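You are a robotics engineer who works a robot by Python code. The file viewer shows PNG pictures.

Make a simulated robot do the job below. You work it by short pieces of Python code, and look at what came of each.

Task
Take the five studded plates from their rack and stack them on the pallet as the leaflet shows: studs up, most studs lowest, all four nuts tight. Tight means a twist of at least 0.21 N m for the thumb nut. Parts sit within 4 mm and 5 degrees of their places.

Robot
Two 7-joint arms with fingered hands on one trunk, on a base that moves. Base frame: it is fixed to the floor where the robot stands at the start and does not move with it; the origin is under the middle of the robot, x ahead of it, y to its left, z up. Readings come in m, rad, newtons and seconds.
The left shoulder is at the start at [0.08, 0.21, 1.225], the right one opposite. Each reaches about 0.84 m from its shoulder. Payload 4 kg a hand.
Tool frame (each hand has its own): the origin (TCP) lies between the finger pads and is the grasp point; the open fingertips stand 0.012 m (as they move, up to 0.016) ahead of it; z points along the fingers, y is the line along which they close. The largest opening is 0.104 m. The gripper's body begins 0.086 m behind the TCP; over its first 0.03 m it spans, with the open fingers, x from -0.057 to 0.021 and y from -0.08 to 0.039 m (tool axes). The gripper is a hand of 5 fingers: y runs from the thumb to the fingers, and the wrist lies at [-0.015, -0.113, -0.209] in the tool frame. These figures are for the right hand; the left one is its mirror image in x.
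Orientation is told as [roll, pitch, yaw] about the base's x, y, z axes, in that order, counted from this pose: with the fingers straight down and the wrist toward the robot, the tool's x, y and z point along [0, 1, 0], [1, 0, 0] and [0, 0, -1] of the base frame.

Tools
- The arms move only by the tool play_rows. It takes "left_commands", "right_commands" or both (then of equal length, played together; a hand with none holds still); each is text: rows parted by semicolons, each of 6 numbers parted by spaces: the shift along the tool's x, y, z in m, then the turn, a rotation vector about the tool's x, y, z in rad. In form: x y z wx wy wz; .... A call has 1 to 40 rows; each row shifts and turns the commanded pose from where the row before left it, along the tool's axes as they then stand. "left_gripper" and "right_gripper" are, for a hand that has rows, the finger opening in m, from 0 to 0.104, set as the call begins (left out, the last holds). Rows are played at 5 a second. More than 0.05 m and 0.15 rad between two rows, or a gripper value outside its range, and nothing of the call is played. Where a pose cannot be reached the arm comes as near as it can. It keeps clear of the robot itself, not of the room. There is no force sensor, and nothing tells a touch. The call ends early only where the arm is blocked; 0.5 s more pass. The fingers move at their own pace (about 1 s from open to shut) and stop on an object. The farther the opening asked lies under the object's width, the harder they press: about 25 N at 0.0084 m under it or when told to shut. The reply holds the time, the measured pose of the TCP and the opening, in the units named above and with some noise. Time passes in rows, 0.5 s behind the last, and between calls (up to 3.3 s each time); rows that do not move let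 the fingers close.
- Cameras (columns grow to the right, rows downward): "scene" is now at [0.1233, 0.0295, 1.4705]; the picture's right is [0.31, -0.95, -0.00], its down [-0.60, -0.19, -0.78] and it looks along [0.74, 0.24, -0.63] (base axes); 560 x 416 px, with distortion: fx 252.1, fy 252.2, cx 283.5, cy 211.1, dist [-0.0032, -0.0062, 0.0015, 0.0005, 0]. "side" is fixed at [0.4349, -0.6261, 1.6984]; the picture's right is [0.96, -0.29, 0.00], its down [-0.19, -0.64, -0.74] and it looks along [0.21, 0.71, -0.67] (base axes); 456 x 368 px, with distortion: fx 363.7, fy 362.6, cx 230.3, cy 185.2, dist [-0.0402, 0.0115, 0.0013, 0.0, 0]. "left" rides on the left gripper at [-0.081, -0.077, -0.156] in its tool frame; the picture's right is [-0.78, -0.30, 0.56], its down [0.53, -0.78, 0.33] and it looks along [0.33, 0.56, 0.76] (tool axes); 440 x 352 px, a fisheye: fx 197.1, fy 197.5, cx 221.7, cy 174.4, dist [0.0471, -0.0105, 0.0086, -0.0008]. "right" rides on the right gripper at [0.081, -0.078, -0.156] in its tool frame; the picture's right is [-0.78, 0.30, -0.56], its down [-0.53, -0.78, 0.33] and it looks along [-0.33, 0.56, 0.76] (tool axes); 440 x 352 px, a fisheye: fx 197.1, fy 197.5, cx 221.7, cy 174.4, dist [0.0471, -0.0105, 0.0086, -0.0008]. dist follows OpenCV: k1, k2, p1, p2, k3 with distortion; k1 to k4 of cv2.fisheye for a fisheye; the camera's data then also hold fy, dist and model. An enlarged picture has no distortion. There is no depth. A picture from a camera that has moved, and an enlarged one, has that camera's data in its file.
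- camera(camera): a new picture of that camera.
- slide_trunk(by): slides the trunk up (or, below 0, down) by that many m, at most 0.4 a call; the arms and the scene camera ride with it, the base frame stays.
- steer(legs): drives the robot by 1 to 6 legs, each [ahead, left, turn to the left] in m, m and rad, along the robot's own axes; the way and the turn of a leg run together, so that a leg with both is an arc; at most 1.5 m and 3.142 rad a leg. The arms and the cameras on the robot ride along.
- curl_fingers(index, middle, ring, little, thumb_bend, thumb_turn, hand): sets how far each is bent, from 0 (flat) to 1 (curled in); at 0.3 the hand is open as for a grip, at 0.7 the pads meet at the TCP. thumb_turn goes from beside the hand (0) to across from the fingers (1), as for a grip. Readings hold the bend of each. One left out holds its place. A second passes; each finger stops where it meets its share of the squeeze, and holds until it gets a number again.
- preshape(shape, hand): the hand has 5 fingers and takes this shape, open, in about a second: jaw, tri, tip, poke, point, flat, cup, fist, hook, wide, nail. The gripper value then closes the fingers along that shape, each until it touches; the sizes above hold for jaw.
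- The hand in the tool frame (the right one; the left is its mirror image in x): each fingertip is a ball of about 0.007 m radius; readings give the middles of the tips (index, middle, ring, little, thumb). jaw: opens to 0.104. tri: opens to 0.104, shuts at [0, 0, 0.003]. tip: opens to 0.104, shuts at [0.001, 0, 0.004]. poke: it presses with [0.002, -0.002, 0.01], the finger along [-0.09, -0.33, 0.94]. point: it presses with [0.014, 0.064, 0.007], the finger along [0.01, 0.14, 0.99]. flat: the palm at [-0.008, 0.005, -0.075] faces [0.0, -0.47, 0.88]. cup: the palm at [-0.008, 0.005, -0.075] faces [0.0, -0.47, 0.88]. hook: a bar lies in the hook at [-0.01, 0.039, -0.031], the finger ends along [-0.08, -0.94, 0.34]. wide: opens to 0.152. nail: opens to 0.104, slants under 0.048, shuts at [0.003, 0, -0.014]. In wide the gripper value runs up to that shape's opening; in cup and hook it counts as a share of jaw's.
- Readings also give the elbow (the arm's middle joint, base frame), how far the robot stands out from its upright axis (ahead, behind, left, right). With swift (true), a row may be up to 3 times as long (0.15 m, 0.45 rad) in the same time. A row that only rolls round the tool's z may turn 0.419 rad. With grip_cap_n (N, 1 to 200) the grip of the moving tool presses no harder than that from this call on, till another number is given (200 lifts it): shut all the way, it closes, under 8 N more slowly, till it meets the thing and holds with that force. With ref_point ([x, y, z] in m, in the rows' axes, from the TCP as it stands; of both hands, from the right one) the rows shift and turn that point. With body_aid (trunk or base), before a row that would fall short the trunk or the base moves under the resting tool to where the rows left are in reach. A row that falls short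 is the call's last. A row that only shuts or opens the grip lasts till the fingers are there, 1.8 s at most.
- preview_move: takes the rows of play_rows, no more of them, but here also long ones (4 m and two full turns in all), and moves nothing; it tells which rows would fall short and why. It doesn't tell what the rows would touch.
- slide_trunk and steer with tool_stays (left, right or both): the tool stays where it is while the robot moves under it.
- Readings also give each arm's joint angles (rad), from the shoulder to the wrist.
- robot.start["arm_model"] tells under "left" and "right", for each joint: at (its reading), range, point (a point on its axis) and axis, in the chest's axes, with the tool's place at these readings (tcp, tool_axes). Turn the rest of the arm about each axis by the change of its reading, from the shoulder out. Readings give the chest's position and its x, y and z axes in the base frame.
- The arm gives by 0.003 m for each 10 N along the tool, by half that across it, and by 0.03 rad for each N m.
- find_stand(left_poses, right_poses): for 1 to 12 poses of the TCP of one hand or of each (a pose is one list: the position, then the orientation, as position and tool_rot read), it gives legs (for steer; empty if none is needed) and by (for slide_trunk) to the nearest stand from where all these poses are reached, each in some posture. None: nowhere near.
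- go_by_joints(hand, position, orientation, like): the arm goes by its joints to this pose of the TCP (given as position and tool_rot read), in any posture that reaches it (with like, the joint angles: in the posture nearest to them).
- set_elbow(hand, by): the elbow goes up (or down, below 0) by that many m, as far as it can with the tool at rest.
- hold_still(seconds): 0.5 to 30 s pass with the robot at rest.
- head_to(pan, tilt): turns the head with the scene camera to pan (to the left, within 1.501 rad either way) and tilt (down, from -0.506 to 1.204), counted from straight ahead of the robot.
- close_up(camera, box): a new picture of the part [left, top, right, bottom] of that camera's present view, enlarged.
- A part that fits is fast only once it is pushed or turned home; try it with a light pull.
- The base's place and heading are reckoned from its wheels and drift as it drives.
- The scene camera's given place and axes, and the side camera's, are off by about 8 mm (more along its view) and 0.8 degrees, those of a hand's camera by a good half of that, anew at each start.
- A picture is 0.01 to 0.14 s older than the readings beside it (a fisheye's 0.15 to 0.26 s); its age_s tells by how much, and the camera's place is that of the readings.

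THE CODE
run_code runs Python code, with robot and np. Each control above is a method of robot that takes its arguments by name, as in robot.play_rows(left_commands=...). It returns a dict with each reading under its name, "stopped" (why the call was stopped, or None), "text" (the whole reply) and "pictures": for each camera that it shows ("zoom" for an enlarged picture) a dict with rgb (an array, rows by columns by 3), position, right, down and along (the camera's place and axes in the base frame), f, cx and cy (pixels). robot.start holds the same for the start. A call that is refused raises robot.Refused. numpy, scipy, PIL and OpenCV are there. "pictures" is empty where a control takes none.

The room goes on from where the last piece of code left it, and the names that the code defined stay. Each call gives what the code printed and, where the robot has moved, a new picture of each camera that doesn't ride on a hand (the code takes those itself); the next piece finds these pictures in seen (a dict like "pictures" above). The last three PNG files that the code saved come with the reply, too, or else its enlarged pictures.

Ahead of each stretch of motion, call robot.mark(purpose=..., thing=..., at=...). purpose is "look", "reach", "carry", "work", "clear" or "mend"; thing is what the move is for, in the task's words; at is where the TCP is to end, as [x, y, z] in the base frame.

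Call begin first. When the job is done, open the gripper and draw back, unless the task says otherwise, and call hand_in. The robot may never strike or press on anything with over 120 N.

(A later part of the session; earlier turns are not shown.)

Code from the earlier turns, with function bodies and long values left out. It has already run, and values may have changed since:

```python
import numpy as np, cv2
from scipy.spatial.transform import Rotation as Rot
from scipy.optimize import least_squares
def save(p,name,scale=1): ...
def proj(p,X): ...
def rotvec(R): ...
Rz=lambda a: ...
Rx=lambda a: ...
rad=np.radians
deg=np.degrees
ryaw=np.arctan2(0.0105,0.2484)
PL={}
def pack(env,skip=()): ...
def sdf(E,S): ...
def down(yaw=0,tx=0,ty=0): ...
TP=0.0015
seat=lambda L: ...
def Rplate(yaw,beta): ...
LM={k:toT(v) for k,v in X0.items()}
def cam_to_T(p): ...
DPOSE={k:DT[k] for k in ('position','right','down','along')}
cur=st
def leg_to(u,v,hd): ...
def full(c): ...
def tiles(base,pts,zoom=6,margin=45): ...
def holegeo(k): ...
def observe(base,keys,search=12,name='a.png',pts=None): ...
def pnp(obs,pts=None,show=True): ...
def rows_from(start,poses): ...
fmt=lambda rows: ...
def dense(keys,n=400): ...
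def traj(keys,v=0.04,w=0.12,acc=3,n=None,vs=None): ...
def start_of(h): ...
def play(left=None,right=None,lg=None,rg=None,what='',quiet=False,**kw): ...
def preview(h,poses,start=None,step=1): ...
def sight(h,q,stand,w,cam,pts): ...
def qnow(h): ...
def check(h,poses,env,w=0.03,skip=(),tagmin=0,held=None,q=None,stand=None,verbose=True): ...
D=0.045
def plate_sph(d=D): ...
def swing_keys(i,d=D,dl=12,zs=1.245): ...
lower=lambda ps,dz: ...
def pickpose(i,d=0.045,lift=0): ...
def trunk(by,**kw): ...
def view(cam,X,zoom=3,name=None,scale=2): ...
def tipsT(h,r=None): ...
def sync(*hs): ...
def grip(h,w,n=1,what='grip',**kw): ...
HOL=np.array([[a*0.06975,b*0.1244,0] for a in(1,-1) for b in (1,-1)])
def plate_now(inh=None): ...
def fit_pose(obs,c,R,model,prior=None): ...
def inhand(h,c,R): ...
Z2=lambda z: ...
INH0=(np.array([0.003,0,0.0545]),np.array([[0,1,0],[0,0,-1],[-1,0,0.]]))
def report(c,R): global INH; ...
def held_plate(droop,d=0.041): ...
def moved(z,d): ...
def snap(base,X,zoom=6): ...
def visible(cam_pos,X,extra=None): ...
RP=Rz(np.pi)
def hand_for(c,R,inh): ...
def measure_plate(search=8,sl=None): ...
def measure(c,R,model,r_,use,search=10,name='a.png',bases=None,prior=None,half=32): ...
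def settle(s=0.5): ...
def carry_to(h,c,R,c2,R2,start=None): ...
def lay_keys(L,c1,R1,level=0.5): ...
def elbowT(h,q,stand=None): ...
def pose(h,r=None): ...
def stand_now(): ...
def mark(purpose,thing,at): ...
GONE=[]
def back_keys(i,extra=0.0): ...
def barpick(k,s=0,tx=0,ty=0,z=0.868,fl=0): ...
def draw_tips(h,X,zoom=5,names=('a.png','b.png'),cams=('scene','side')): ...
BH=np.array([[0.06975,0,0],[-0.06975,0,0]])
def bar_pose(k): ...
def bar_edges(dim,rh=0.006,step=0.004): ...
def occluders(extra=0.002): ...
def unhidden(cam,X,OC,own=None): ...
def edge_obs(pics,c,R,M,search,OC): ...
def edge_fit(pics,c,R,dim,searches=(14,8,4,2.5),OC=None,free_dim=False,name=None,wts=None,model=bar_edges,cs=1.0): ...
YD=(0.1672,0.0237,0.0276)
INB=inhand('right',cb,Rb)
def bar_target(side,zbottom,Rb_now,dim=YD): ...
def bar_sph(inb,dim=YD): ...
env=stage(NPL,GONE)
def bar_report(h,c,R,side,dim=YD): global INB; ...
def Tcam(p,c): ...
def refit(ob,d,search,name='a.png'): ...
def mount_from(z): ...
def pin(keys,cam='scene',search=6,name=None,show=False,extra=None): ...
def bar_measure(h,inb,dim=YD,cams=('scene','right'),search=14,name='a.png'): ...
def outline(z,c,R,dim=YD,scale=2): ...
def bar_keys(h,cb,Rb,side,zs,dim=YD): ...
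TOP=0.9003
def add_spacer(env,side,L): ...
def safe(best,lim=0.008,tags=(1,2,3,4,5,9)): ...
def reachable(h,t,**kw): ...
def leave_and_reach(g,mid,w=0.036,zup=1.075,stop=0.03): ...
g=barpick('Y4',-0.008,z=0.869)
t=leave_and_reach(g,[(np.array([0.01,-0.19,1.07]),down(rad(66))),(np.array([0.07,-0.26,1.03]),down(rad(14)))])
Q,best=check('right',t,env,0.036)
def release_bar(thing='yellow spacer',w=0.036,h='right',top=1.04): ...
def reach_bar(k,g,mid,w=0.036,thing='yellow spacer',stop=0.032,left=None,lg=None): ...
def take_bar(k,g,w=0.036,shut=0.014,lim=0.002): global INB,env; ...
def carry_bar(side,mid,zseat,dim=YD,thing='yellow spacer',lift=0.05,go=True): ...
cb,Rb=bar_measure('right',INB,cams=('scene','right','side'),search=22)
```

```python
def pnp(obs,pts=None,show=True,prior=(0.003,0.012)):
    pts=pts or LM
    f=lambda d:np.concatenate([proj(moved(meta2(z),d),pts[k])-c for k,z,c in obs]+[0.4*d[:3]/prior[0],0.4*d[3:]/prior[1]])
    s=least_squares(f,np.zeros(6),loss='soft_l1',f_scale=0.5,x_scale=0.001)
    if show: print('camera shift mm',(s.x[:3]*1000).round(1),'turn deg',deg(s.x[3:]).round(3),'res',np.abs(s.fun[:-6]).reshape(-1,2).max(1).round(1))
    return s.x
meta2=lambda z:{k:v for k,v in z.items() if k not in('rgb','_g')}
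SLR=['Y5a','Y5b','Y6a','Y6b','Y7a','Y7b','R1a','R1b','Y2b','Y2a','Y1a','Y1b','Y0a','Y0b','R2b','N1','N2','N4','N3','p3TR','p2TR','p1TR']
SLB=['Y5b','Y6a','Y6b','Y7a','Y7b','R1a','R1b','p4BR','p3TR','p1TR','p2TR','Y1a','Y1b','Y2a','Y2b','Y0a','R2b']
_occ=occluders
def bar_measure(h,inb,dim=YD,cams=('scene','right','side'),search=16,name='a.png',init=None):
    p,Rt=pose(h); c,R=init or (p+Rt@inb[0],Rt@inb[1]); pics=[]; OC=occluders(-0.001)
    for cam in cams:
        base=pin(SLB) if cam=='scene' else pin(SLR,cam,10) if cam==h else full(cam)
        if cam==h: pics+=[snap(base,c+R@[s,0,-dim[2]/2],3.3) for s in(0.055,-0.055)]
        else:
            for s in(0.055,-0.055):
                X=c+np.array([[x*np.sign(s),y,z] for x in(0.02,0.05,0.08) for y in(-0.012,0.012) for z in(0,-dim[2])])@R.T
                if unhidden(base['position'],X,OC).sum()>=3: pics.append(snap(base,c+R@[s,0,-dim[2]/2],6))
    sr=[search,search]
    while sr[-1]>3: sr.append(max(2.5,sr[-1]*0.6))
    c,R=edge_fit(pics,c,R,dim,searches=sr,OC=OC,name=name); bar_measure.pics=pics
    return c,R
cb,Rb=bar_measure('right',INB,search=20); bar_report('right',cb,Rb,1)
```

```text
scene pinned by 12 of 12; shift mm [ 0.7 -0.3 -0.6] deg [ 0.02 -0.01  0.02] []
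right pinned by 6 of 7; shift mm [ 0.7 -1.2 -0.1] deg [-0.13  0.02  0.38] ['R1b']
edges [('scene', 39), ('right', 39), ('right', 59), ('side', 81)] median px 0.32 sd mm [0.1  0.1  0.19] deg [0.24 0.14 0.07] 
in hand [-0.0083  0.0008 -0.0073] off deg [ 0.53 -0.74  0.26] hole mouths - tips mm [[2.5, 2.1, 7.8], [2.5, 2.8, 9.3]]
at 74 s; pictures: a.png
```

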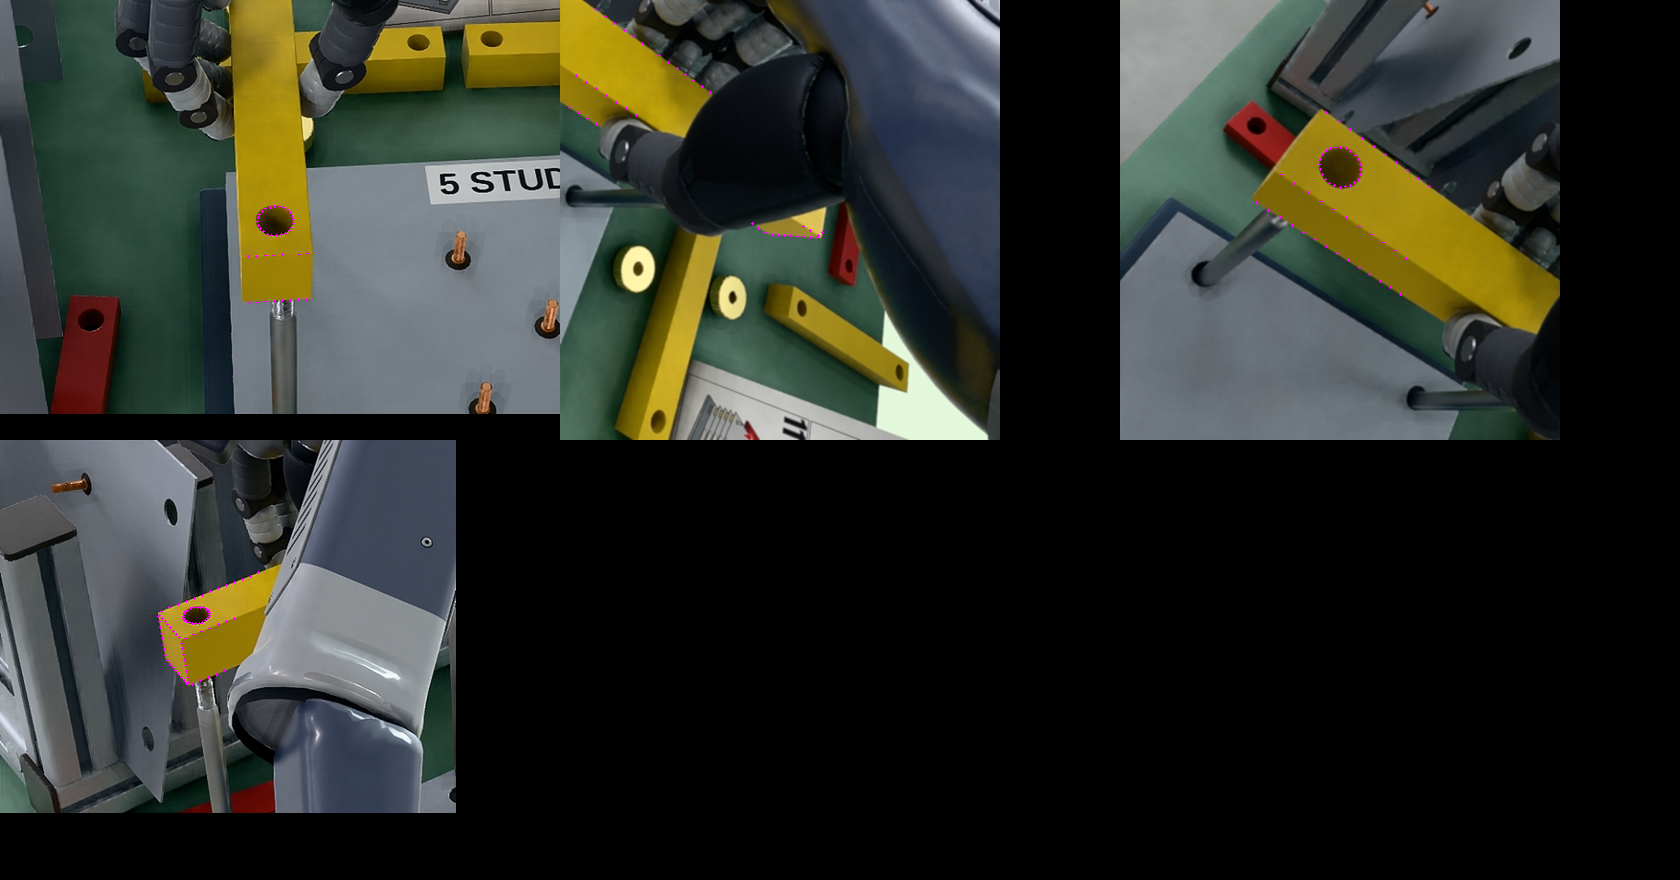

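```python
def enter_bar(side,dim=YD,name='a.png',zin=1.035):
    global cb,Rb
    K=bar_keys('right',cb,Rb,side,[1.0515,zin],dim)
    t=traj([start_of('right')]+K,v=0.006,w=0.018,acc=1.5)
    play(right=t+[t[-1]],what='enter')
    cb,Rb=bar_measure('right',INB,dim,search=12,name=name); bar_report('right',cb,Rb,side,dim)
    X=cb+(BH-[0,0,dim[2]])@Rb.T; X=X[np.argsort(X[:,0])]; rods=np.array([LM['rNL'],LM['rFL']] if side>0 else [LM['rNR'],LM['rFR']])
    assert (X[:,2]<1.0415).all() and np.linalg.norm((X-rods)[:,:2],axis=1).max()<0.003,'not on the rods'
def lower_bar(side,top,dim=YD):
    zs=[z for z in (1.024,top+0.018) if top+0.006<z<1.03]; zs=sorted(set(zs),reverse=True)+[top+0.001]
    K=bar_keys('right',cb,Rb,side,zs,dim)
    t=traj([start_of('right')]+K,v=0.02,acc=3,vs=([0.006,0.02,0.008] if len(zs)==3 else [0.006,0.007][:len(zs)]))
    Q,best=check('right',t,env,0.02); safe(best,0.005)
    play(right=t,what='lower')
enter_bar(1); lower_bar(1,TOP)
save(Z2(view('scene',np.array([0,0.124,0.93]),4)),'b.png')
```

```text
enter right t 75.8 at [-0.0081  0.1219  1.0594] off mm [ 1.  -1.8  1.6] deg [ 0.1  -0.23  0.09] grip 0.0194
scene pinned by 11 of 11; shift mm [ 0.6 -0.3 -0.7] deg [ 0.02 -0.02  0.02] []
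right pinned by 6 of 7; shift mm [ 0.2 -1.9  1.6] deg [-0.11  0.25  0.4 ] ['R1b']
edges [('scene', 40), ('right', 41), ('right', 57), ('side', 82)] median px 0.31 sd mm [0.11 0.12 0.25] deg [0.26 0.15 0.07] 
in hand [-0.0074  0.0019 -0.0078] off deg [-0.61  0.44 -0.75] hole mouths - tips mm [[-0.4, 0.6, -6.4], [-0.4, -1.2, -7.8]]
right 13 rows; ik err 0.0000 at 0; joint margin 0.53 at 0; self 0.249; {0: (0.009, 'stack', 12), 1: (0.018, 'rodFL', 12), 2: (0.041, 'rodFL', 12), 3: (0.078, 'rodNL', 12), 4: (0.028, 'rodNR', 12), 5: (0.094, 'rodNR', 12)}
lower right t 78.9 at [-0.0095  0.1226  0.919 ] off mm [-0.6 -1.1 -0.5] deg [-0.23 -0.4  -0.15] grip 0.0195
at 79 s; pictures: scene, side, a.png, b.png
```

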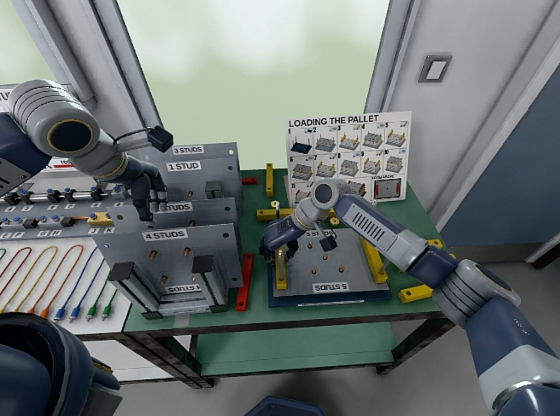

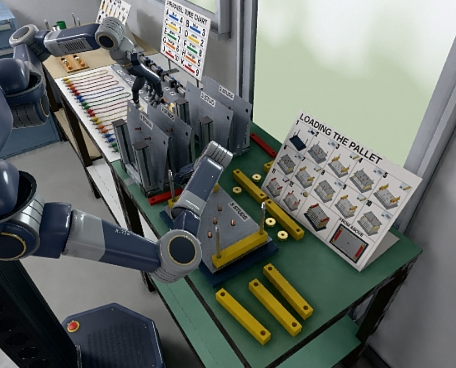

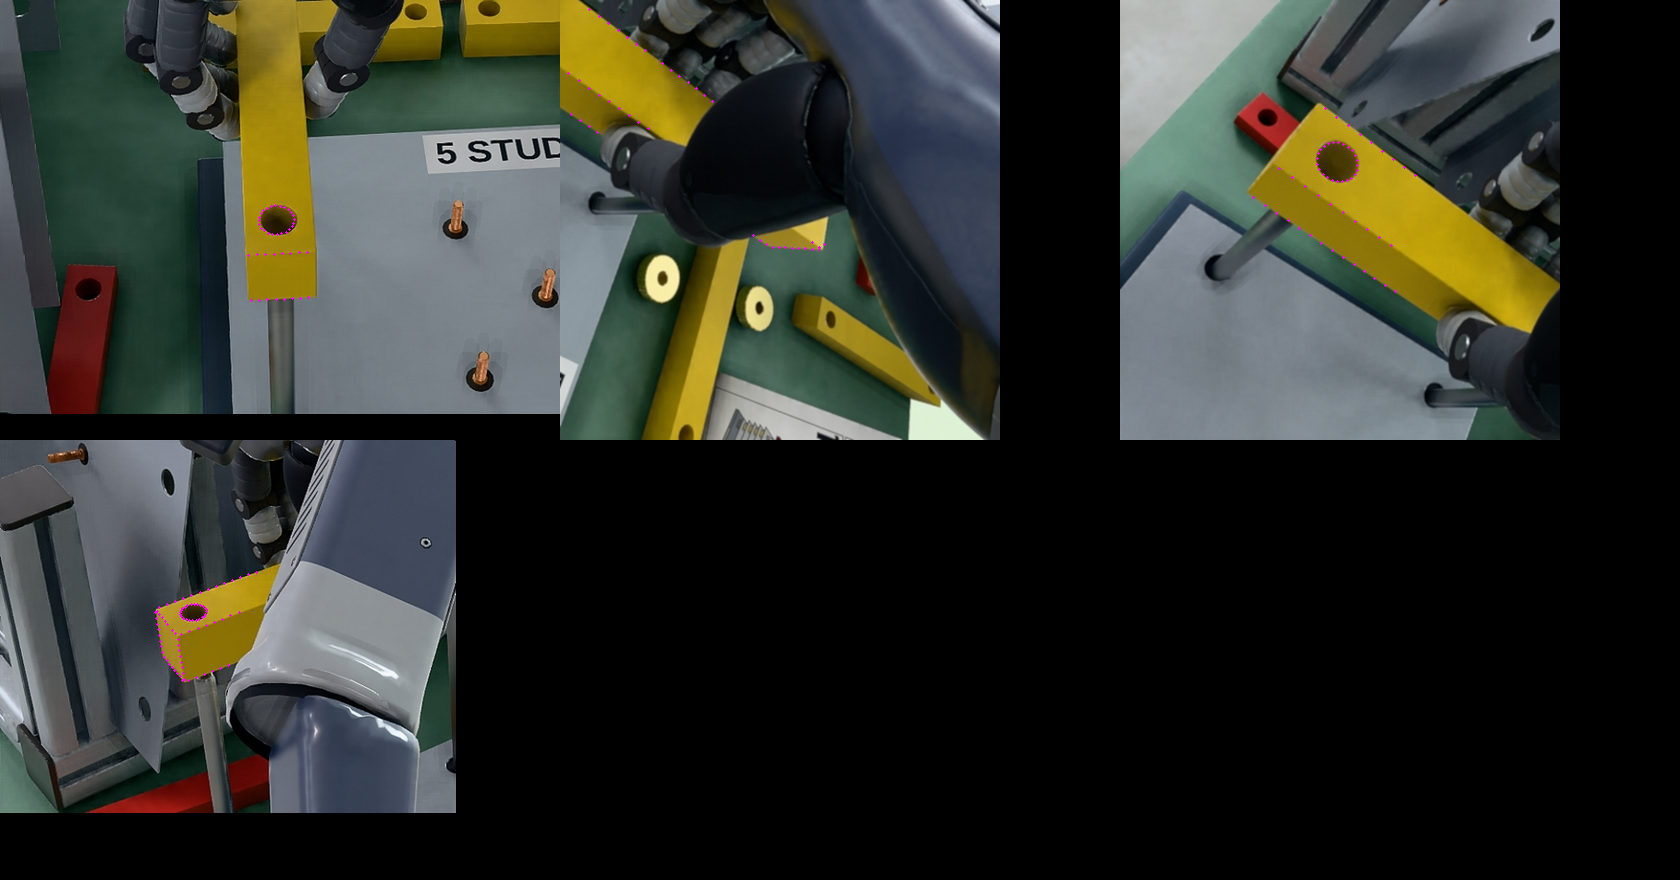

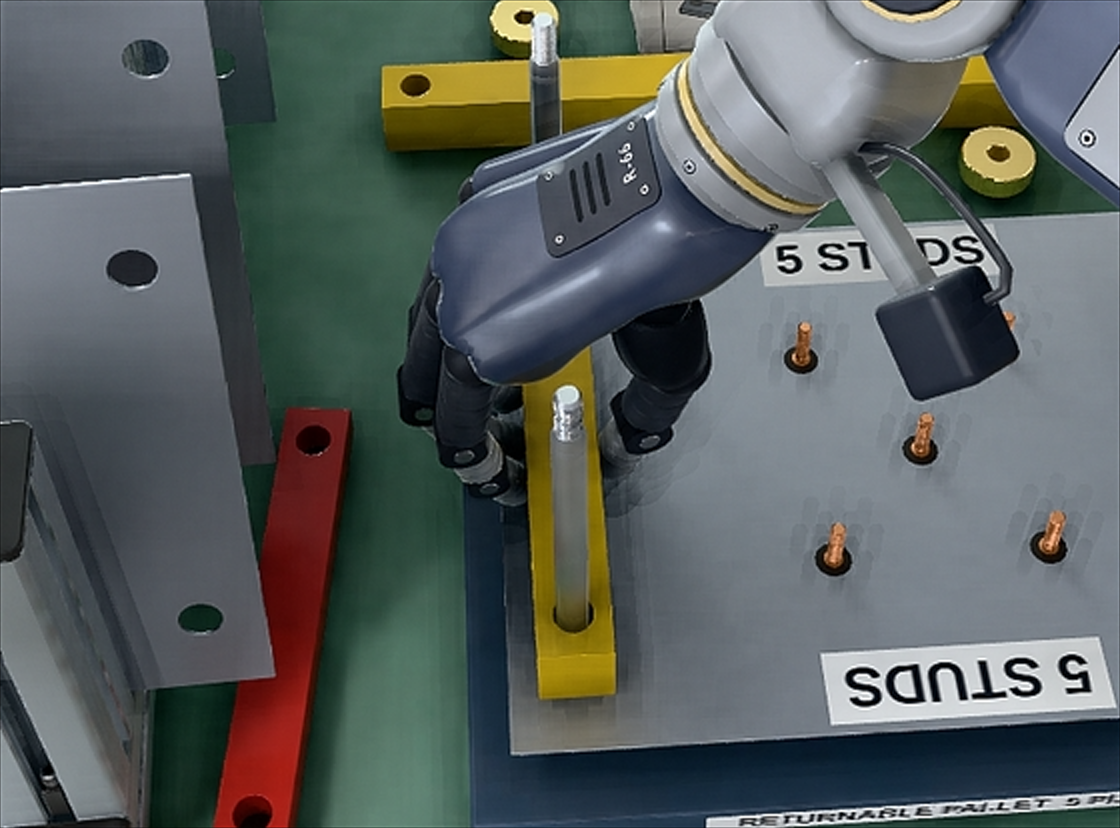

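```python
release_bar(top=1.06); add_spacer(env,1,0)
sync()
pk=pickpose(4,D)
PARK=(np.array([-0.09,-0.39,0.93]),down(0))
tr_=traj([start_of('right'),(np.array([-0.01,0.0,1.09]),down(rad(75))),(np.array([-0.05,-0.25,1.07]),down(rad(25))),PARK],v=0.045,w=0.14)
tl=traj([start_of('left'),pk],v=0.02,acc=3); tl=[start_of('left')]*(len(tr_)-len(tl))+tl
Q,best=check('right',tr_,env,0.036); safe(best); Q,best=check('left',tl,env,0.04); safe(best); reachable('right',tr_); reachable('left',tl)
mark('reach','plate with 4 studs',pk[0])
play(left=tl,right=tr_,what='reach p4')
r=grip('left',0.0)
view('side',pk[0]+[0,0,0.02],5,'a.png')
c1,R1=measure(*PL[4],HOL,0.0065,{'scene':[0,1,3],'side':[1,3]},6,name='b.png',bases={'scene':pin(SLB)}); report(c1,R1); print(((c1-PL[4][0])*1000).round(1))
```

```text
right 9 rows; ik err 0.0000 at 8; joint margin 0.53 at 8; self 0.247; {0: (0.009, 'stack', 0), 1: (0.018, 'rodFL', 3), 2: (0.041, 'rodFL', 1), 3: (0.078, 'rodNL', 1), 4: (0.028, 'rodNR', 1), 5: (0.094, 'rodNR', 2)}
release right t 82.0 at [-0.0113  0.1225  1.0581] off mm [-2.4 -1.2 -1.9] deg [-0.23 -0.4  -0.15] grip 0.0364
right 17 rows; ik err 0.0000 at 16; joint margin 0.47 at 16; self 0.273; {0: (0.04, 'rodNR', 6), 1: (0.06, 'rodNL', 0), 2: (0.133, 'rodFL', 0), 3: (0.184, 'rodNL', 0), 4: (0.108, 'rodNR', 0), 5: (0.115, 'rodNR', 0)}
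left 17 rows; ik err 0.0000 at 8; joint margin 0.42 at 0; self 0.258; {0: (0.004, 'studs4', 16), 1: (0.02, 'plate4', 16), 2: (0.068, 'plate4', 16), 3: (0.129, 'plate4', 16), 4: (0.153, 'plate4', 16), 5: (0.211, 'post01', 16)}
reach p4 left t 86.3 at [-0.0351  0.361   1.0383] off mm [ 1.3 -1.2 -2.8] deg [0.38 0.2  0.39] grip 0.039
reach p4 right t 86.3 at [-0.0859 -0.3906  0.9305] off mm [ 4.1 -0.6  0.5] deg [0.11 0.17 0.22] grip 0.0364
grip left t 88.2 at [-0.0349  0.361   1.038 ] off mm [ 1.5 -1.3 -3.1] deg [0.38 0.2  0.39] grip 0.0
[0.7, 0.71, 0.71, 0.71, 0.69, 1.0] [[-0.0055, 0.0036, 0.0045], [0.0108, 0.0038, 0.0043], [0.0286, 0.0035, 0.0007], [0.0427, 0.0041, -0.0124], [0.0003, -0.0091, 0.0028]]
scene pinned by 17 of 17; shift mm [ 0.8 -0.5 -0.6] deg [0.02 0.   0.03] []
res px [0.1 0.1 0.3 0.1 0.2]
plate centre [-0.0505  0.3646  0.9885] in hand [ 0.0041 -0.003   0.0518] turned in hand deg [-0.7  -0.26  0.5 ] TCP on plate [ 0.0517 -0.0043 -0.0036]
[-1.  -0.1  0.3]
at 88 s; pictures: scene, side, a.png, b.png
```

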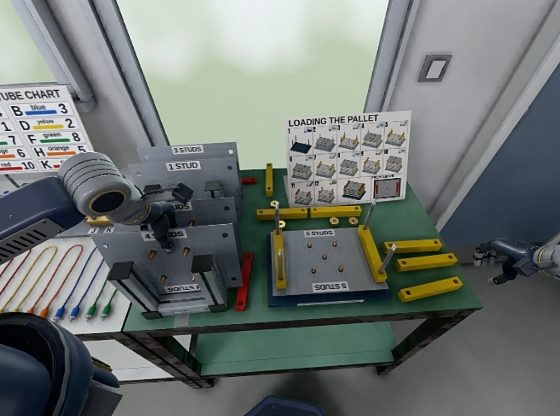

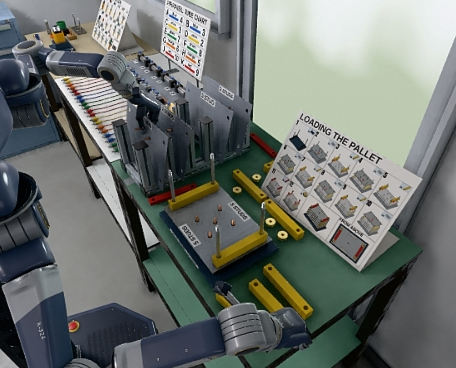

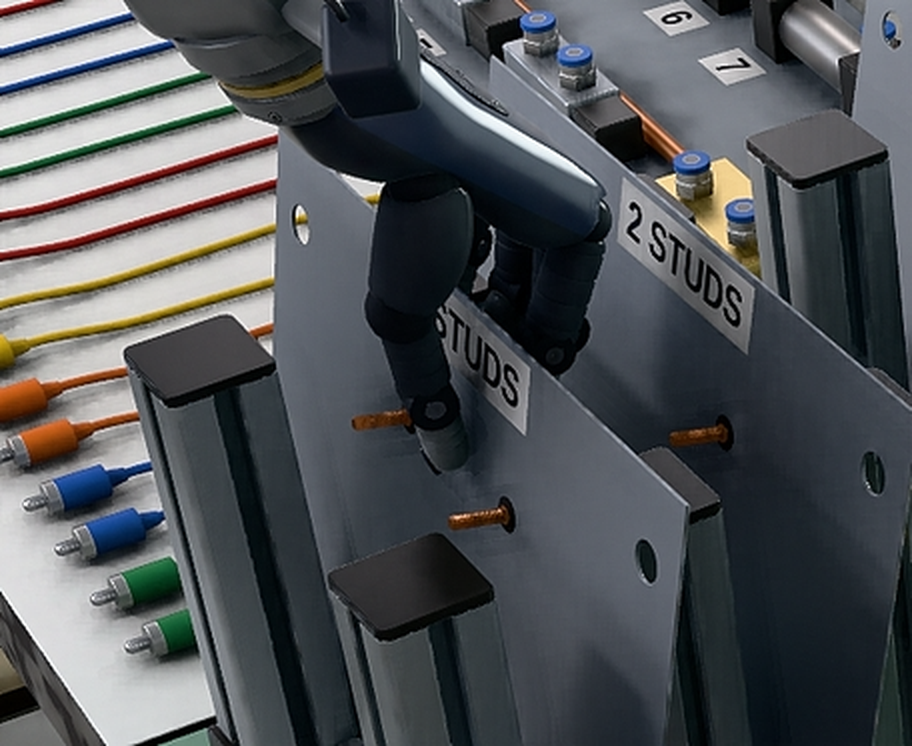

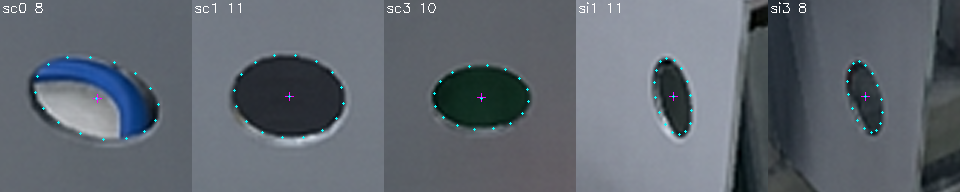

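```python
def check_plate(t,env,skip,dc,first=0):
    E=pack(env,skip); out=[]
    for p,R in t[first:]:
        beta=deg(np.arctan2(-R[2,1],-R[2,2])); dr=min(19.5,0.45*max(beta,0)); best=(1,'')
        for k in (0.6,1.0,1.25):
            g=plate_sph(0.0995-dc); g[:,:3]=g[:,:3]@Rx(-rad(dr*k)).T@R.T+p; d=sdf(E,g).min(0); j=d.argmin()
            if d[j]<best[0]: best=(round(float(d[j]),3),E[0][j])
        out.append(best)
    return out
INHP=(np.array([0.0017,0.0178,0.0547]),Rot.from_rotvec(rad([-19.15,-2.3,-4.3])).as_matrix()@INH0[1])
def plate_goal(dc,z=1.072):
    n=INHP[1][:,0]; inh=(INHP[0]+n*(0.0572-dc),INHP[1]); return hand_for(np.array([0,0,z]),RP,inh),inh
def sweep(p0,dc,goal,u1=0.018):
    zs=1.25-(0.0572-dc)
    return [(np.array([p0[0]+u1,p0[1],zs-0.035]),Rplate(ryaw,rad(8))),(np.array([p0[0]+u1-0.003,p0[1]-0.05,zs]),Rplate(rad(-3),rad(8))),(np.array([min(0.07,p0[0]+0.03),0.17,zs]),Rplate(rad(-33),rad(12))),(np.array([0.0,0.06,zs-0.012]),Rplate(rad(-90),rad(30))),(np.array([-0.03,0.005,1.21]),Rplate(rad(-127),rad(55))),(np.array([-0.045,-0.008,1.155]),Rplate(rad(-160),rad(88))),goal]
dc=0.0517; goal,inh_exp=plate_goal(dc)
p0,R0_=start_of('left'); s_=stand_now(); s_=s_[:3]+(s_[3]+0.07,)
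t=traj([(p0+[0,0,0.07],R0_)]+sweep(p0,dc,goal),v=0.04,w=0.125,acc=3.5); print(len(t))
Q,best=check('left',t,env,0.0,skip=('plate4','studs4'),stand=s_)
print(check_plate(t,env,('plate4','studs4'),dc))
print(preview('left',lower(t,0.07),step=2)['text'][:200])
```

```text
38
left 38 rows; ik err 0.0000 at 23; joint margin 0.10 at 24; self 0.075; {0: (0.067, 'rodNR', 34), 1: (0.066, 'rodNR', 34), 2: (0.131, 'rodNR', 35), 3: (0.153, 'rodNL', 37), 4: (0.167, 'rodNL', 37), 5: (0.207, 'rodNL', 37)}
[(0.009, 'post1-1'), (0.006, 'post1-1'), (0.001, 'post1-1'), (-0.003, 'post1-1'), (0.03, 'post1-1'), (0.045, 'post11'), (0.045, 'post1-1'), (0.036, 'plate2'), (0.018, 'plate2'), (0.007, 'plate2'), (0.007, 'plate2'), (0.007, 'plate2'), (0.011, 'plate2'), (0.027, 'plate2'), (0.045, 'rodNL'), (0.043, 'rodFL'), (0.04, 'rodFL'), (0.04, 'rodFL'), (0.042, 'rodNL'), (0.041, 'rodNL'), (0.039, 'rodNL'), (0.037, 'rodNL'), (0.033, 'rodNL'), (0.031, 'rodNL'), (0.031, 'rodNL'), (0.033, 'rodNL'), (0.042, 'rodNL'), (0.055, 'rodNL'), (0.055, 'rodFL'), (0.049, 'rodFL'), (0.044, 'rodFL'), (0.04, 'rodFL'), (0.036, 'rodFL'), (0.032, 'rodFL'), (0.023, 'rodFR'), (0.01, 'rodFR'), (0.003, 'rodFR'), (0.0, 'rodFR')]
every row is in reach
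left fingertips at the last pose, as now bent (base frame): [[0.554, 0.074, 0.998], [0.558, 0.058, 0.995], [0.559, 0.041, 0.992], [0.552, 0.023, 0.987], [0.551, 0.066, 1.008]]
at 88 s; pictures: scene, side
```

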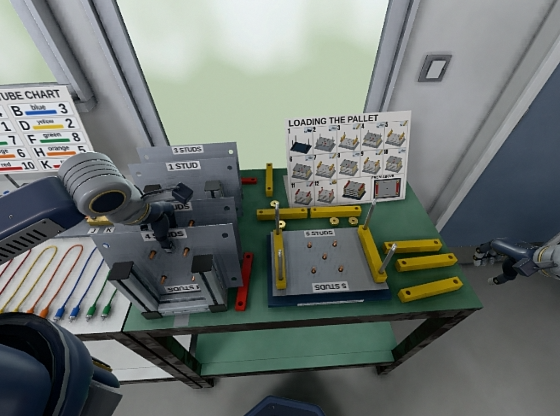

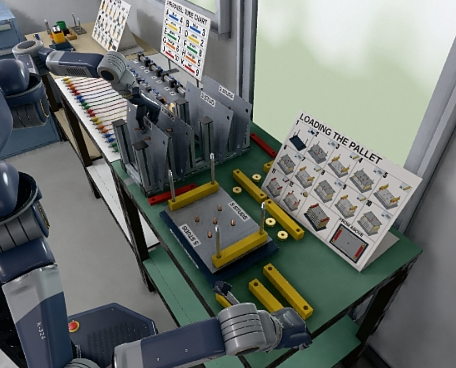

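```python
def check_plate(t,env,skip,dc,first=0):
    E=pack(env,skip); out=[]
    for p,R in t[first:]:
        beta=deg(np.arctan2(-R[2,1],-R[2,2])); dr=min(19.2,0.45*max(beta,0)); best=(1,'')
        for k,rl in ((0.6,0),(1.0,1),(1.0,-1),(1.15,0)):
            g=plate_sph(0.0995-dc); Rr=Rot.from_rotvec(rad([-dr*k,-2.3*dr/19,-2.8-1.5*dr/19+rl*1.5])).as_matrix()
            g[:,:3]=g[:,:3]@Rr.T@R.T+p; d=sdf(E,g).min(0); j=d.argmin()
            if d[j]<best[0]: best=(round(float(d[j]),3),E[0][j])
        out.append(best)
    return out
def sweep(p0,dc,goal,u1=0.006,um=None):
    zs=1.253-(0.0572-dc); um=min(0.05,p0[0]+0.01) if um is None else um
    return [(np.array([p0[0]+u1,p0[1],zs-0.04]),Rplate(ryaw,rad(8))),(np.array([p0[0]+u1,p0[1]-0.05,zs]),Rplate(rad(0),rad(8))),(np.array([um,0.15,zs]),Rplate(rad(-28),rad(12))),(np.array([-0.005,0.055,zs-0.014]),Rplate(rad(-90),rad(30))),(np.array([-0.03,0.005,1.21]),Rplate(rad(-127),rad(55))),(np.array([-0.045,-0.008,1.155]),Rplate(rad(-160),rad(88))),goal]
goal,inh_exp=plate_goal(dc,1.074)
t=traj([(p0+[0,0,0.07],R0_)]+sweep(p0,dc,goal),v=0.04,w=0.128,acc=3.5); print(len(t))
Q,best=check('left',t,env,0.0,skip=('plate4','studs4'),stand=s_)
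print(check_plate([(p0+[0,0,0.03],R0_),(p0+[0,0,0.07],R0_)]+t,env,('plate4','studs4'),dc))
print(preview('left',lower(t,0.07),step=2)['text'][:200])
```

```text
38
left 38 rows; ik err 0.0000 at 23; joint margin 0.10 at 24; self 0.075; {0: (0.068, 'rodNR', 34), 1: (0.066, 'rodNR', 34), 2: (0.131, 'rodNR', 35), 3: (0.154, 'rodNL', 37), 4: (0.168, 'rodNL', 37), 5: (0.209, 'rodNL', 37)}
[(-0.001, 'post1-1'), (0.004, 'post01'), (0.004, 'post1-1'), (0.004, 'post1-1'), (0.003, 'post1-1'), (0.002, 'post1-1'), (0.034, 'post1-1'), (0.048, 'post11'), (0.049, 'post1-1'), (0.048, 'post1-1'), (0.048, 'post1-1'), (0.041, 'plate2'), (0.027, 'plate2'), (0.014, 'plate2'), (0.01, 'plate2'), (0.016, 'plate2'), (0.034, 'plate2'), (0.049, 'rodFL'), (0.043, 'rodFL'), (0.041, 'rodFL'), (0.042, 'rodFL'), (0.045, 'rodNL'), (0.044, 'rodNL'), (0.041, 'rodNL'), (0.037, 'rodNL'), (0.034, 'rodNL'), (0.032, 'rodNL'), (0.032, 'rodNL'), (0.037, 'rodNL'), (0.047, 'rodNL'), (0.057, 'rodFL'), (0.051, 'rodFL'), (0.046, 'rodFL'), (0.042, 'rodFL'), (0.036, 'rodFL'), (0.031, 'rodFL'), (0.027, 'rodFL'), (0.023, 'rodFL'), (0.019, 'rodFL'), (0.018, 'rodFL')]
every row is in reach
left fingertips at the last pose, as now bent (base frame): [[0.554, 0.074, 0.999], [0.558, 0.058, 0.997], [0.559, 0.041, 0.994], [0.552, 0.024, 0.989], [0.551, 0.066, 1.01]]
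at 88 s; pictures: scene, side
```

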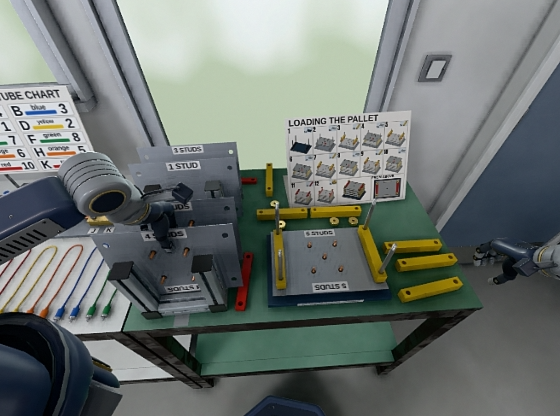

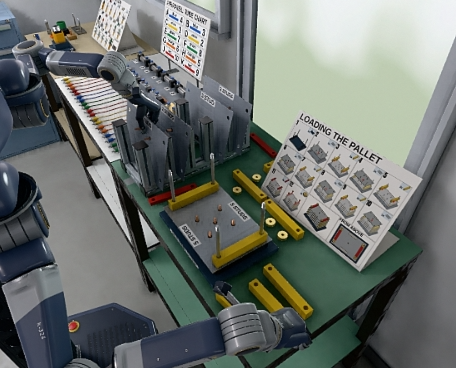

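```python
mark('carry','plate with 4 studs',goal[0]-[0,0,1.074-seat(1)-0.012])
trunk(0.07); print(cur['left_fingertips'])
z=view('side',pose('left')[0]-[0,0,0.05],3,'c.png')
t=traj([start_of('left')]+sweep(p0,dc,goal,um=-0.045),v=0.04,w=0.128,acc=3.5); t+=[t[-1]]*min(2,max(0,40-len(t)))
print(len(t),min(check_plate(t,env,('plate4','studs4'),dc,first=5))); reachable('left',t)
play(left=t,what='sweep p4'); print(cur['left_fingertips'])
INH=inh_exp; NPL=2
SL=SLB+['Y5a','p2TL']
def measure_plate(search=8,name='a.png'):
    bs=pin(SL); c,Rp=plate_now(); X=c+HOL@Rp.T; OC=occluders(0.0)
    use={'scene':list(np.where(unhidden(bs['position'],X,OC))[0]),'side':list(np.where(unhidden(DPOSE['position'],X,OC))[0])}
    c1,R1=measure(c,Rp,HOL,0.0065,use,search,bases={'scene':bs},half=48,name=name); report(c1,R1)
    print('plate off level/yaw deg',deg(rotvec(R1@RP.T)).round(2)); X=c1+HOL@R1.T
    print('holes - rod tips mm',((X-np.array([LM[k] for k in('rNR','rNL','rFR','rFL')]))*1000).round(1).tolist())
    return c1,R1
LM.pop('p4BR'); LM.pop('p4TR'); LM.pop('p4TL')
c1,R1=measure_plate(30)
```

```text
trunk [-0.4788  0.1451 -0.2327  1.3151]
[[-0.0058, 0.0039, 0.0035], [0.013, 0.0022, 0.0035], [0.0264, 0.0021, 0.0002], [0.0421, 0.0008, -0.0135], [0.0002, -0.006, 0.0021]]
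40 (0.012, 'plate2')
sweep p4 left t 98.4 at [-5.3800e-02  1.0000e-03  1.0746e+00] off mm [-1.8 -2.3  1.5] deg [ 0.29  0.22 -0.13] grip 0.0
[[-0.0074, 0.004, 0.0045], [0.0101, 0.0049, 0.0043], [0.0283, 0.0019, -0.0001], [0.0421, 0.0008, -0.0135], [-0.0006, -0.0087, 0.001]]
scene pinned by 7 of 8; shift mm [ 2.1  0.1 -0.6] deg [-0.   0.1  0. ] ['Y2b']
res px [1.1 0.2 1.  0.3 0.6 0.1]
plate centre [-7.0000e-04  7.0000e-04  1.0781e+00] in hand [-0.0015  0.014   0.0513] turned in hand deg [-17.28  -4.63  -3.47] TCP on plate [ 0.0531 -0.0024 -0.0019]
plate off level/yaw deg [ 0.69 -1.75  2.21]
holes - rod tips mm [[4.8, -1.4, 27.8], [-4.8, -2.1, 30.8], [4.6, 3.9, 32.0], [-5.0, 3.3, 34.8]]
at 98 s; pictures: scene, side, c.png, a.png
```

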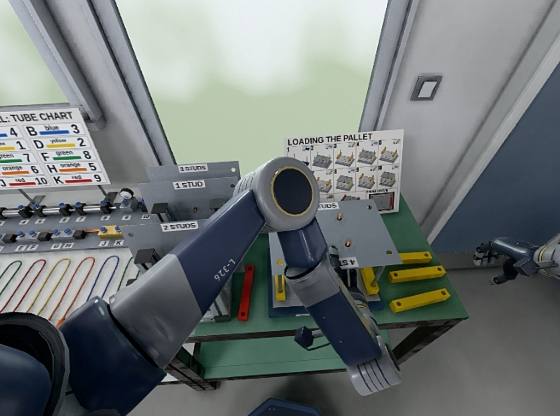

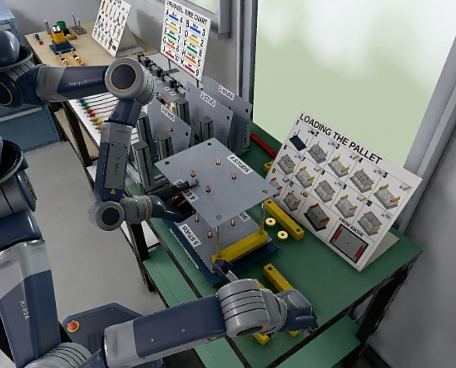

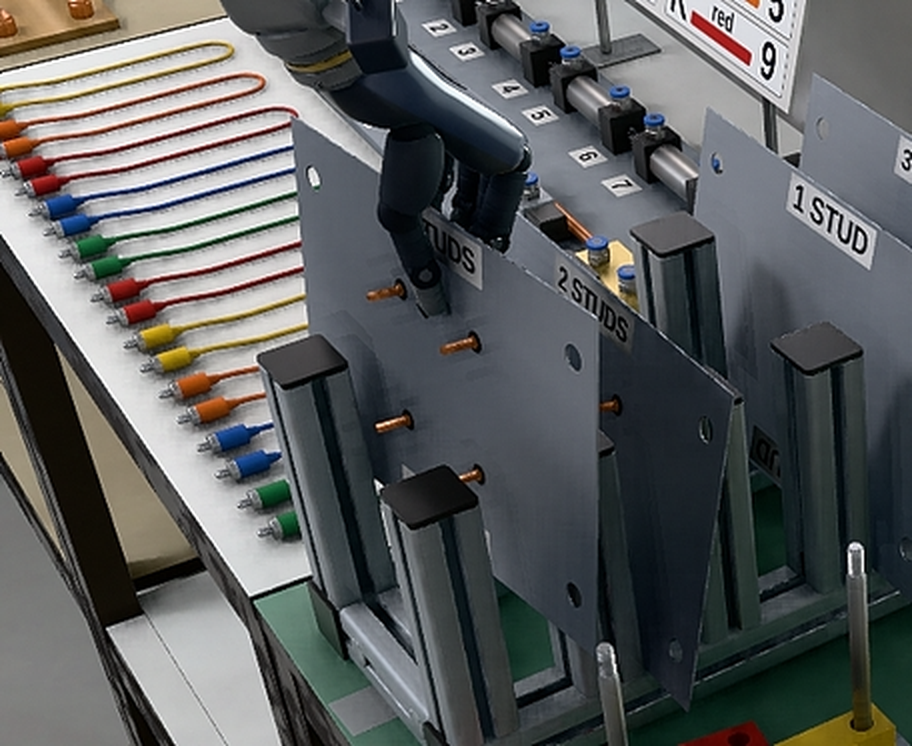

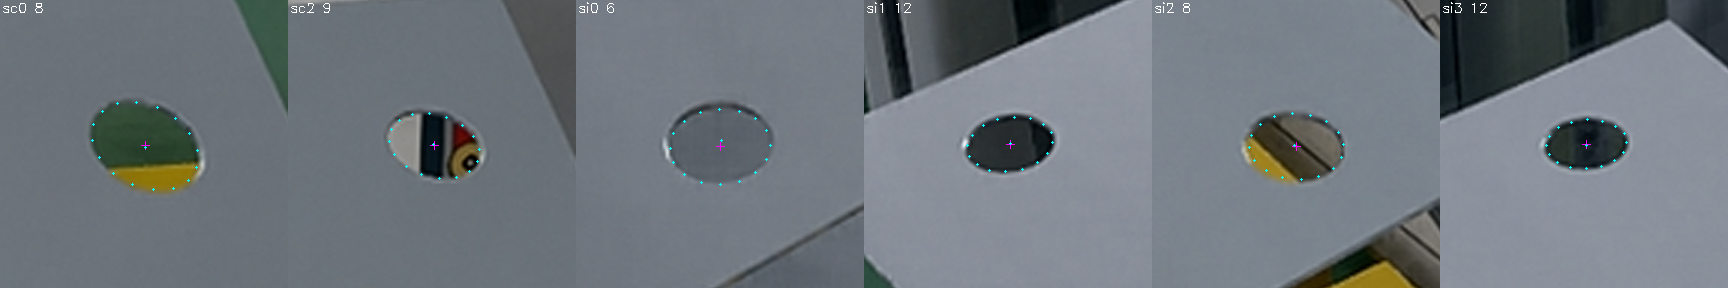

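```python
RC=np.mean([LM[k] for k in('rNR','rNL','rFR','rFL')],0); print(RC)
def plate_at(z): return np.array([RC[0],RC[1],z])
def align_plate(z=1.0545,n=None,hold=2):
    tg=carry_to('left',c1,R1,plate_at(z),RP)
    t=traj([start_of('left'),tg],v=0.008,w=0.012,acc=2.5,n=n)
    play(left=t+[t[-1]]*hold,what='align')
align_plate(); c1,R1=measure_plate(14)
```

```text
[-5.78496540e-04 -2.83095800e-04  1.04668749e+00]
align left t 100.5 at [-0.0533  0.0044  1.0523] off mm [-1.5  0.1  1.3] deg [ 0.05  0.04 -0.09] grip 0.0
scene pinned by 8 of 9; shift mm [ 2.6  0.4 -0.4] deg [-0.03  0.14  0.01] ['Y2b']
res px [1.3 0.4 0.7 0.3 0.4 0.2]
plate centre [1.0000e-04 3.1000e-03 1.0556e+00] in hand [-0.0026  0.0129  0.0519] turned in hand deg [-17.3   -4.74  -3.39] TCP on plate [ 0.0534 -0.0015 -0.0032]
plate off level/yaw deg [-0.18 -0.16  0.17]
holes - rod tips mm [[1.0, 3.4, 9.1], [0.3, 2.9, 8.5], [1.0, 3.8, 9.4], [0.3, 3.3, 8.6]]
at 101 s; pictures: scene, side, a.png
```

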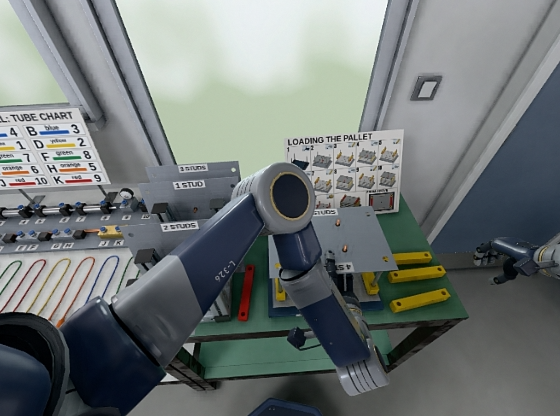

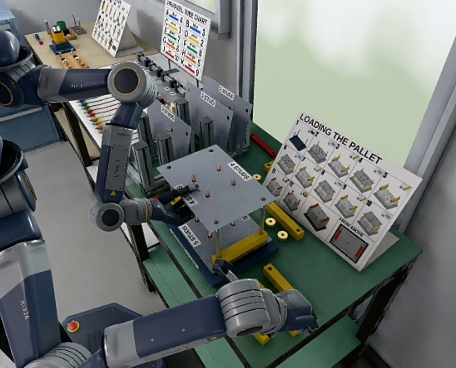

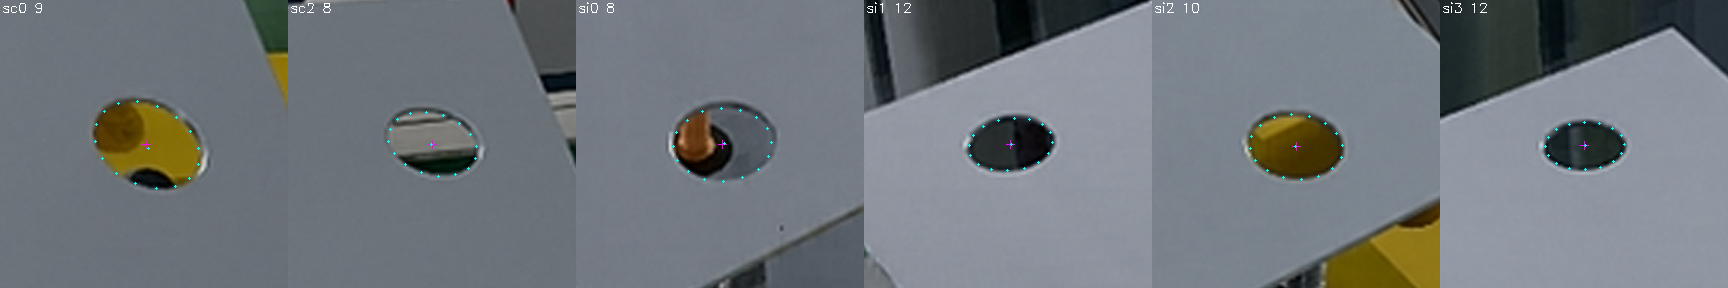

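```python
SL=[k for k in SL if not k.startswith('Y5')]
def enter_plate(zin=1.035):
    a=carry_to('left',c1,R1,plate_at(1.0525),RP); b_=carry_to('left',c1,R1,plate_at(zin),RP)
    t=traj([start_of('left'),a,b_],v=0.005,w=0.01,acc=1.5)
    play(left=t+[t[-1]],what='enter')
enter_plate()
z=view('side',np.array([0,0,1.03]),3,'b.png')
c1,R1=measure_plate(8)
```

```text
enter left t 102.2 at [-0.0523  0.0018  1.0323] off mm [0.3 0.7 1.7] deg [-0.07  0.    0.27] grip 0.0
scene pinned by 6 of 7; shift mm [ 0.3  0.6 -1.7] deg [-0.03 -0.08 -0.01] ['Y2b']
res px [1.  0.9 0.3 0.3 0.9 0.3]
plate centre [-3.0000e-04 -2.1000e-03  1.0347e+00] in hand [0.0002 0.013  0.0505] turned in hand deg [-17.85  -4.39  -5.2 ] TCP on plate [ 0.0519 -0.0037 -0.0029]
plate off level/yaw deg [-1.84  0.6  -0.24]
holes - rod tips mm [[-0.3, -1.1, -7.2], [0.8, -1.8, -15.1], [-0.3, -1.8, -8.7], [0.8, -2.4, -16.8]]
at 102 s; pictures: scene, side, b.png, a.png
```

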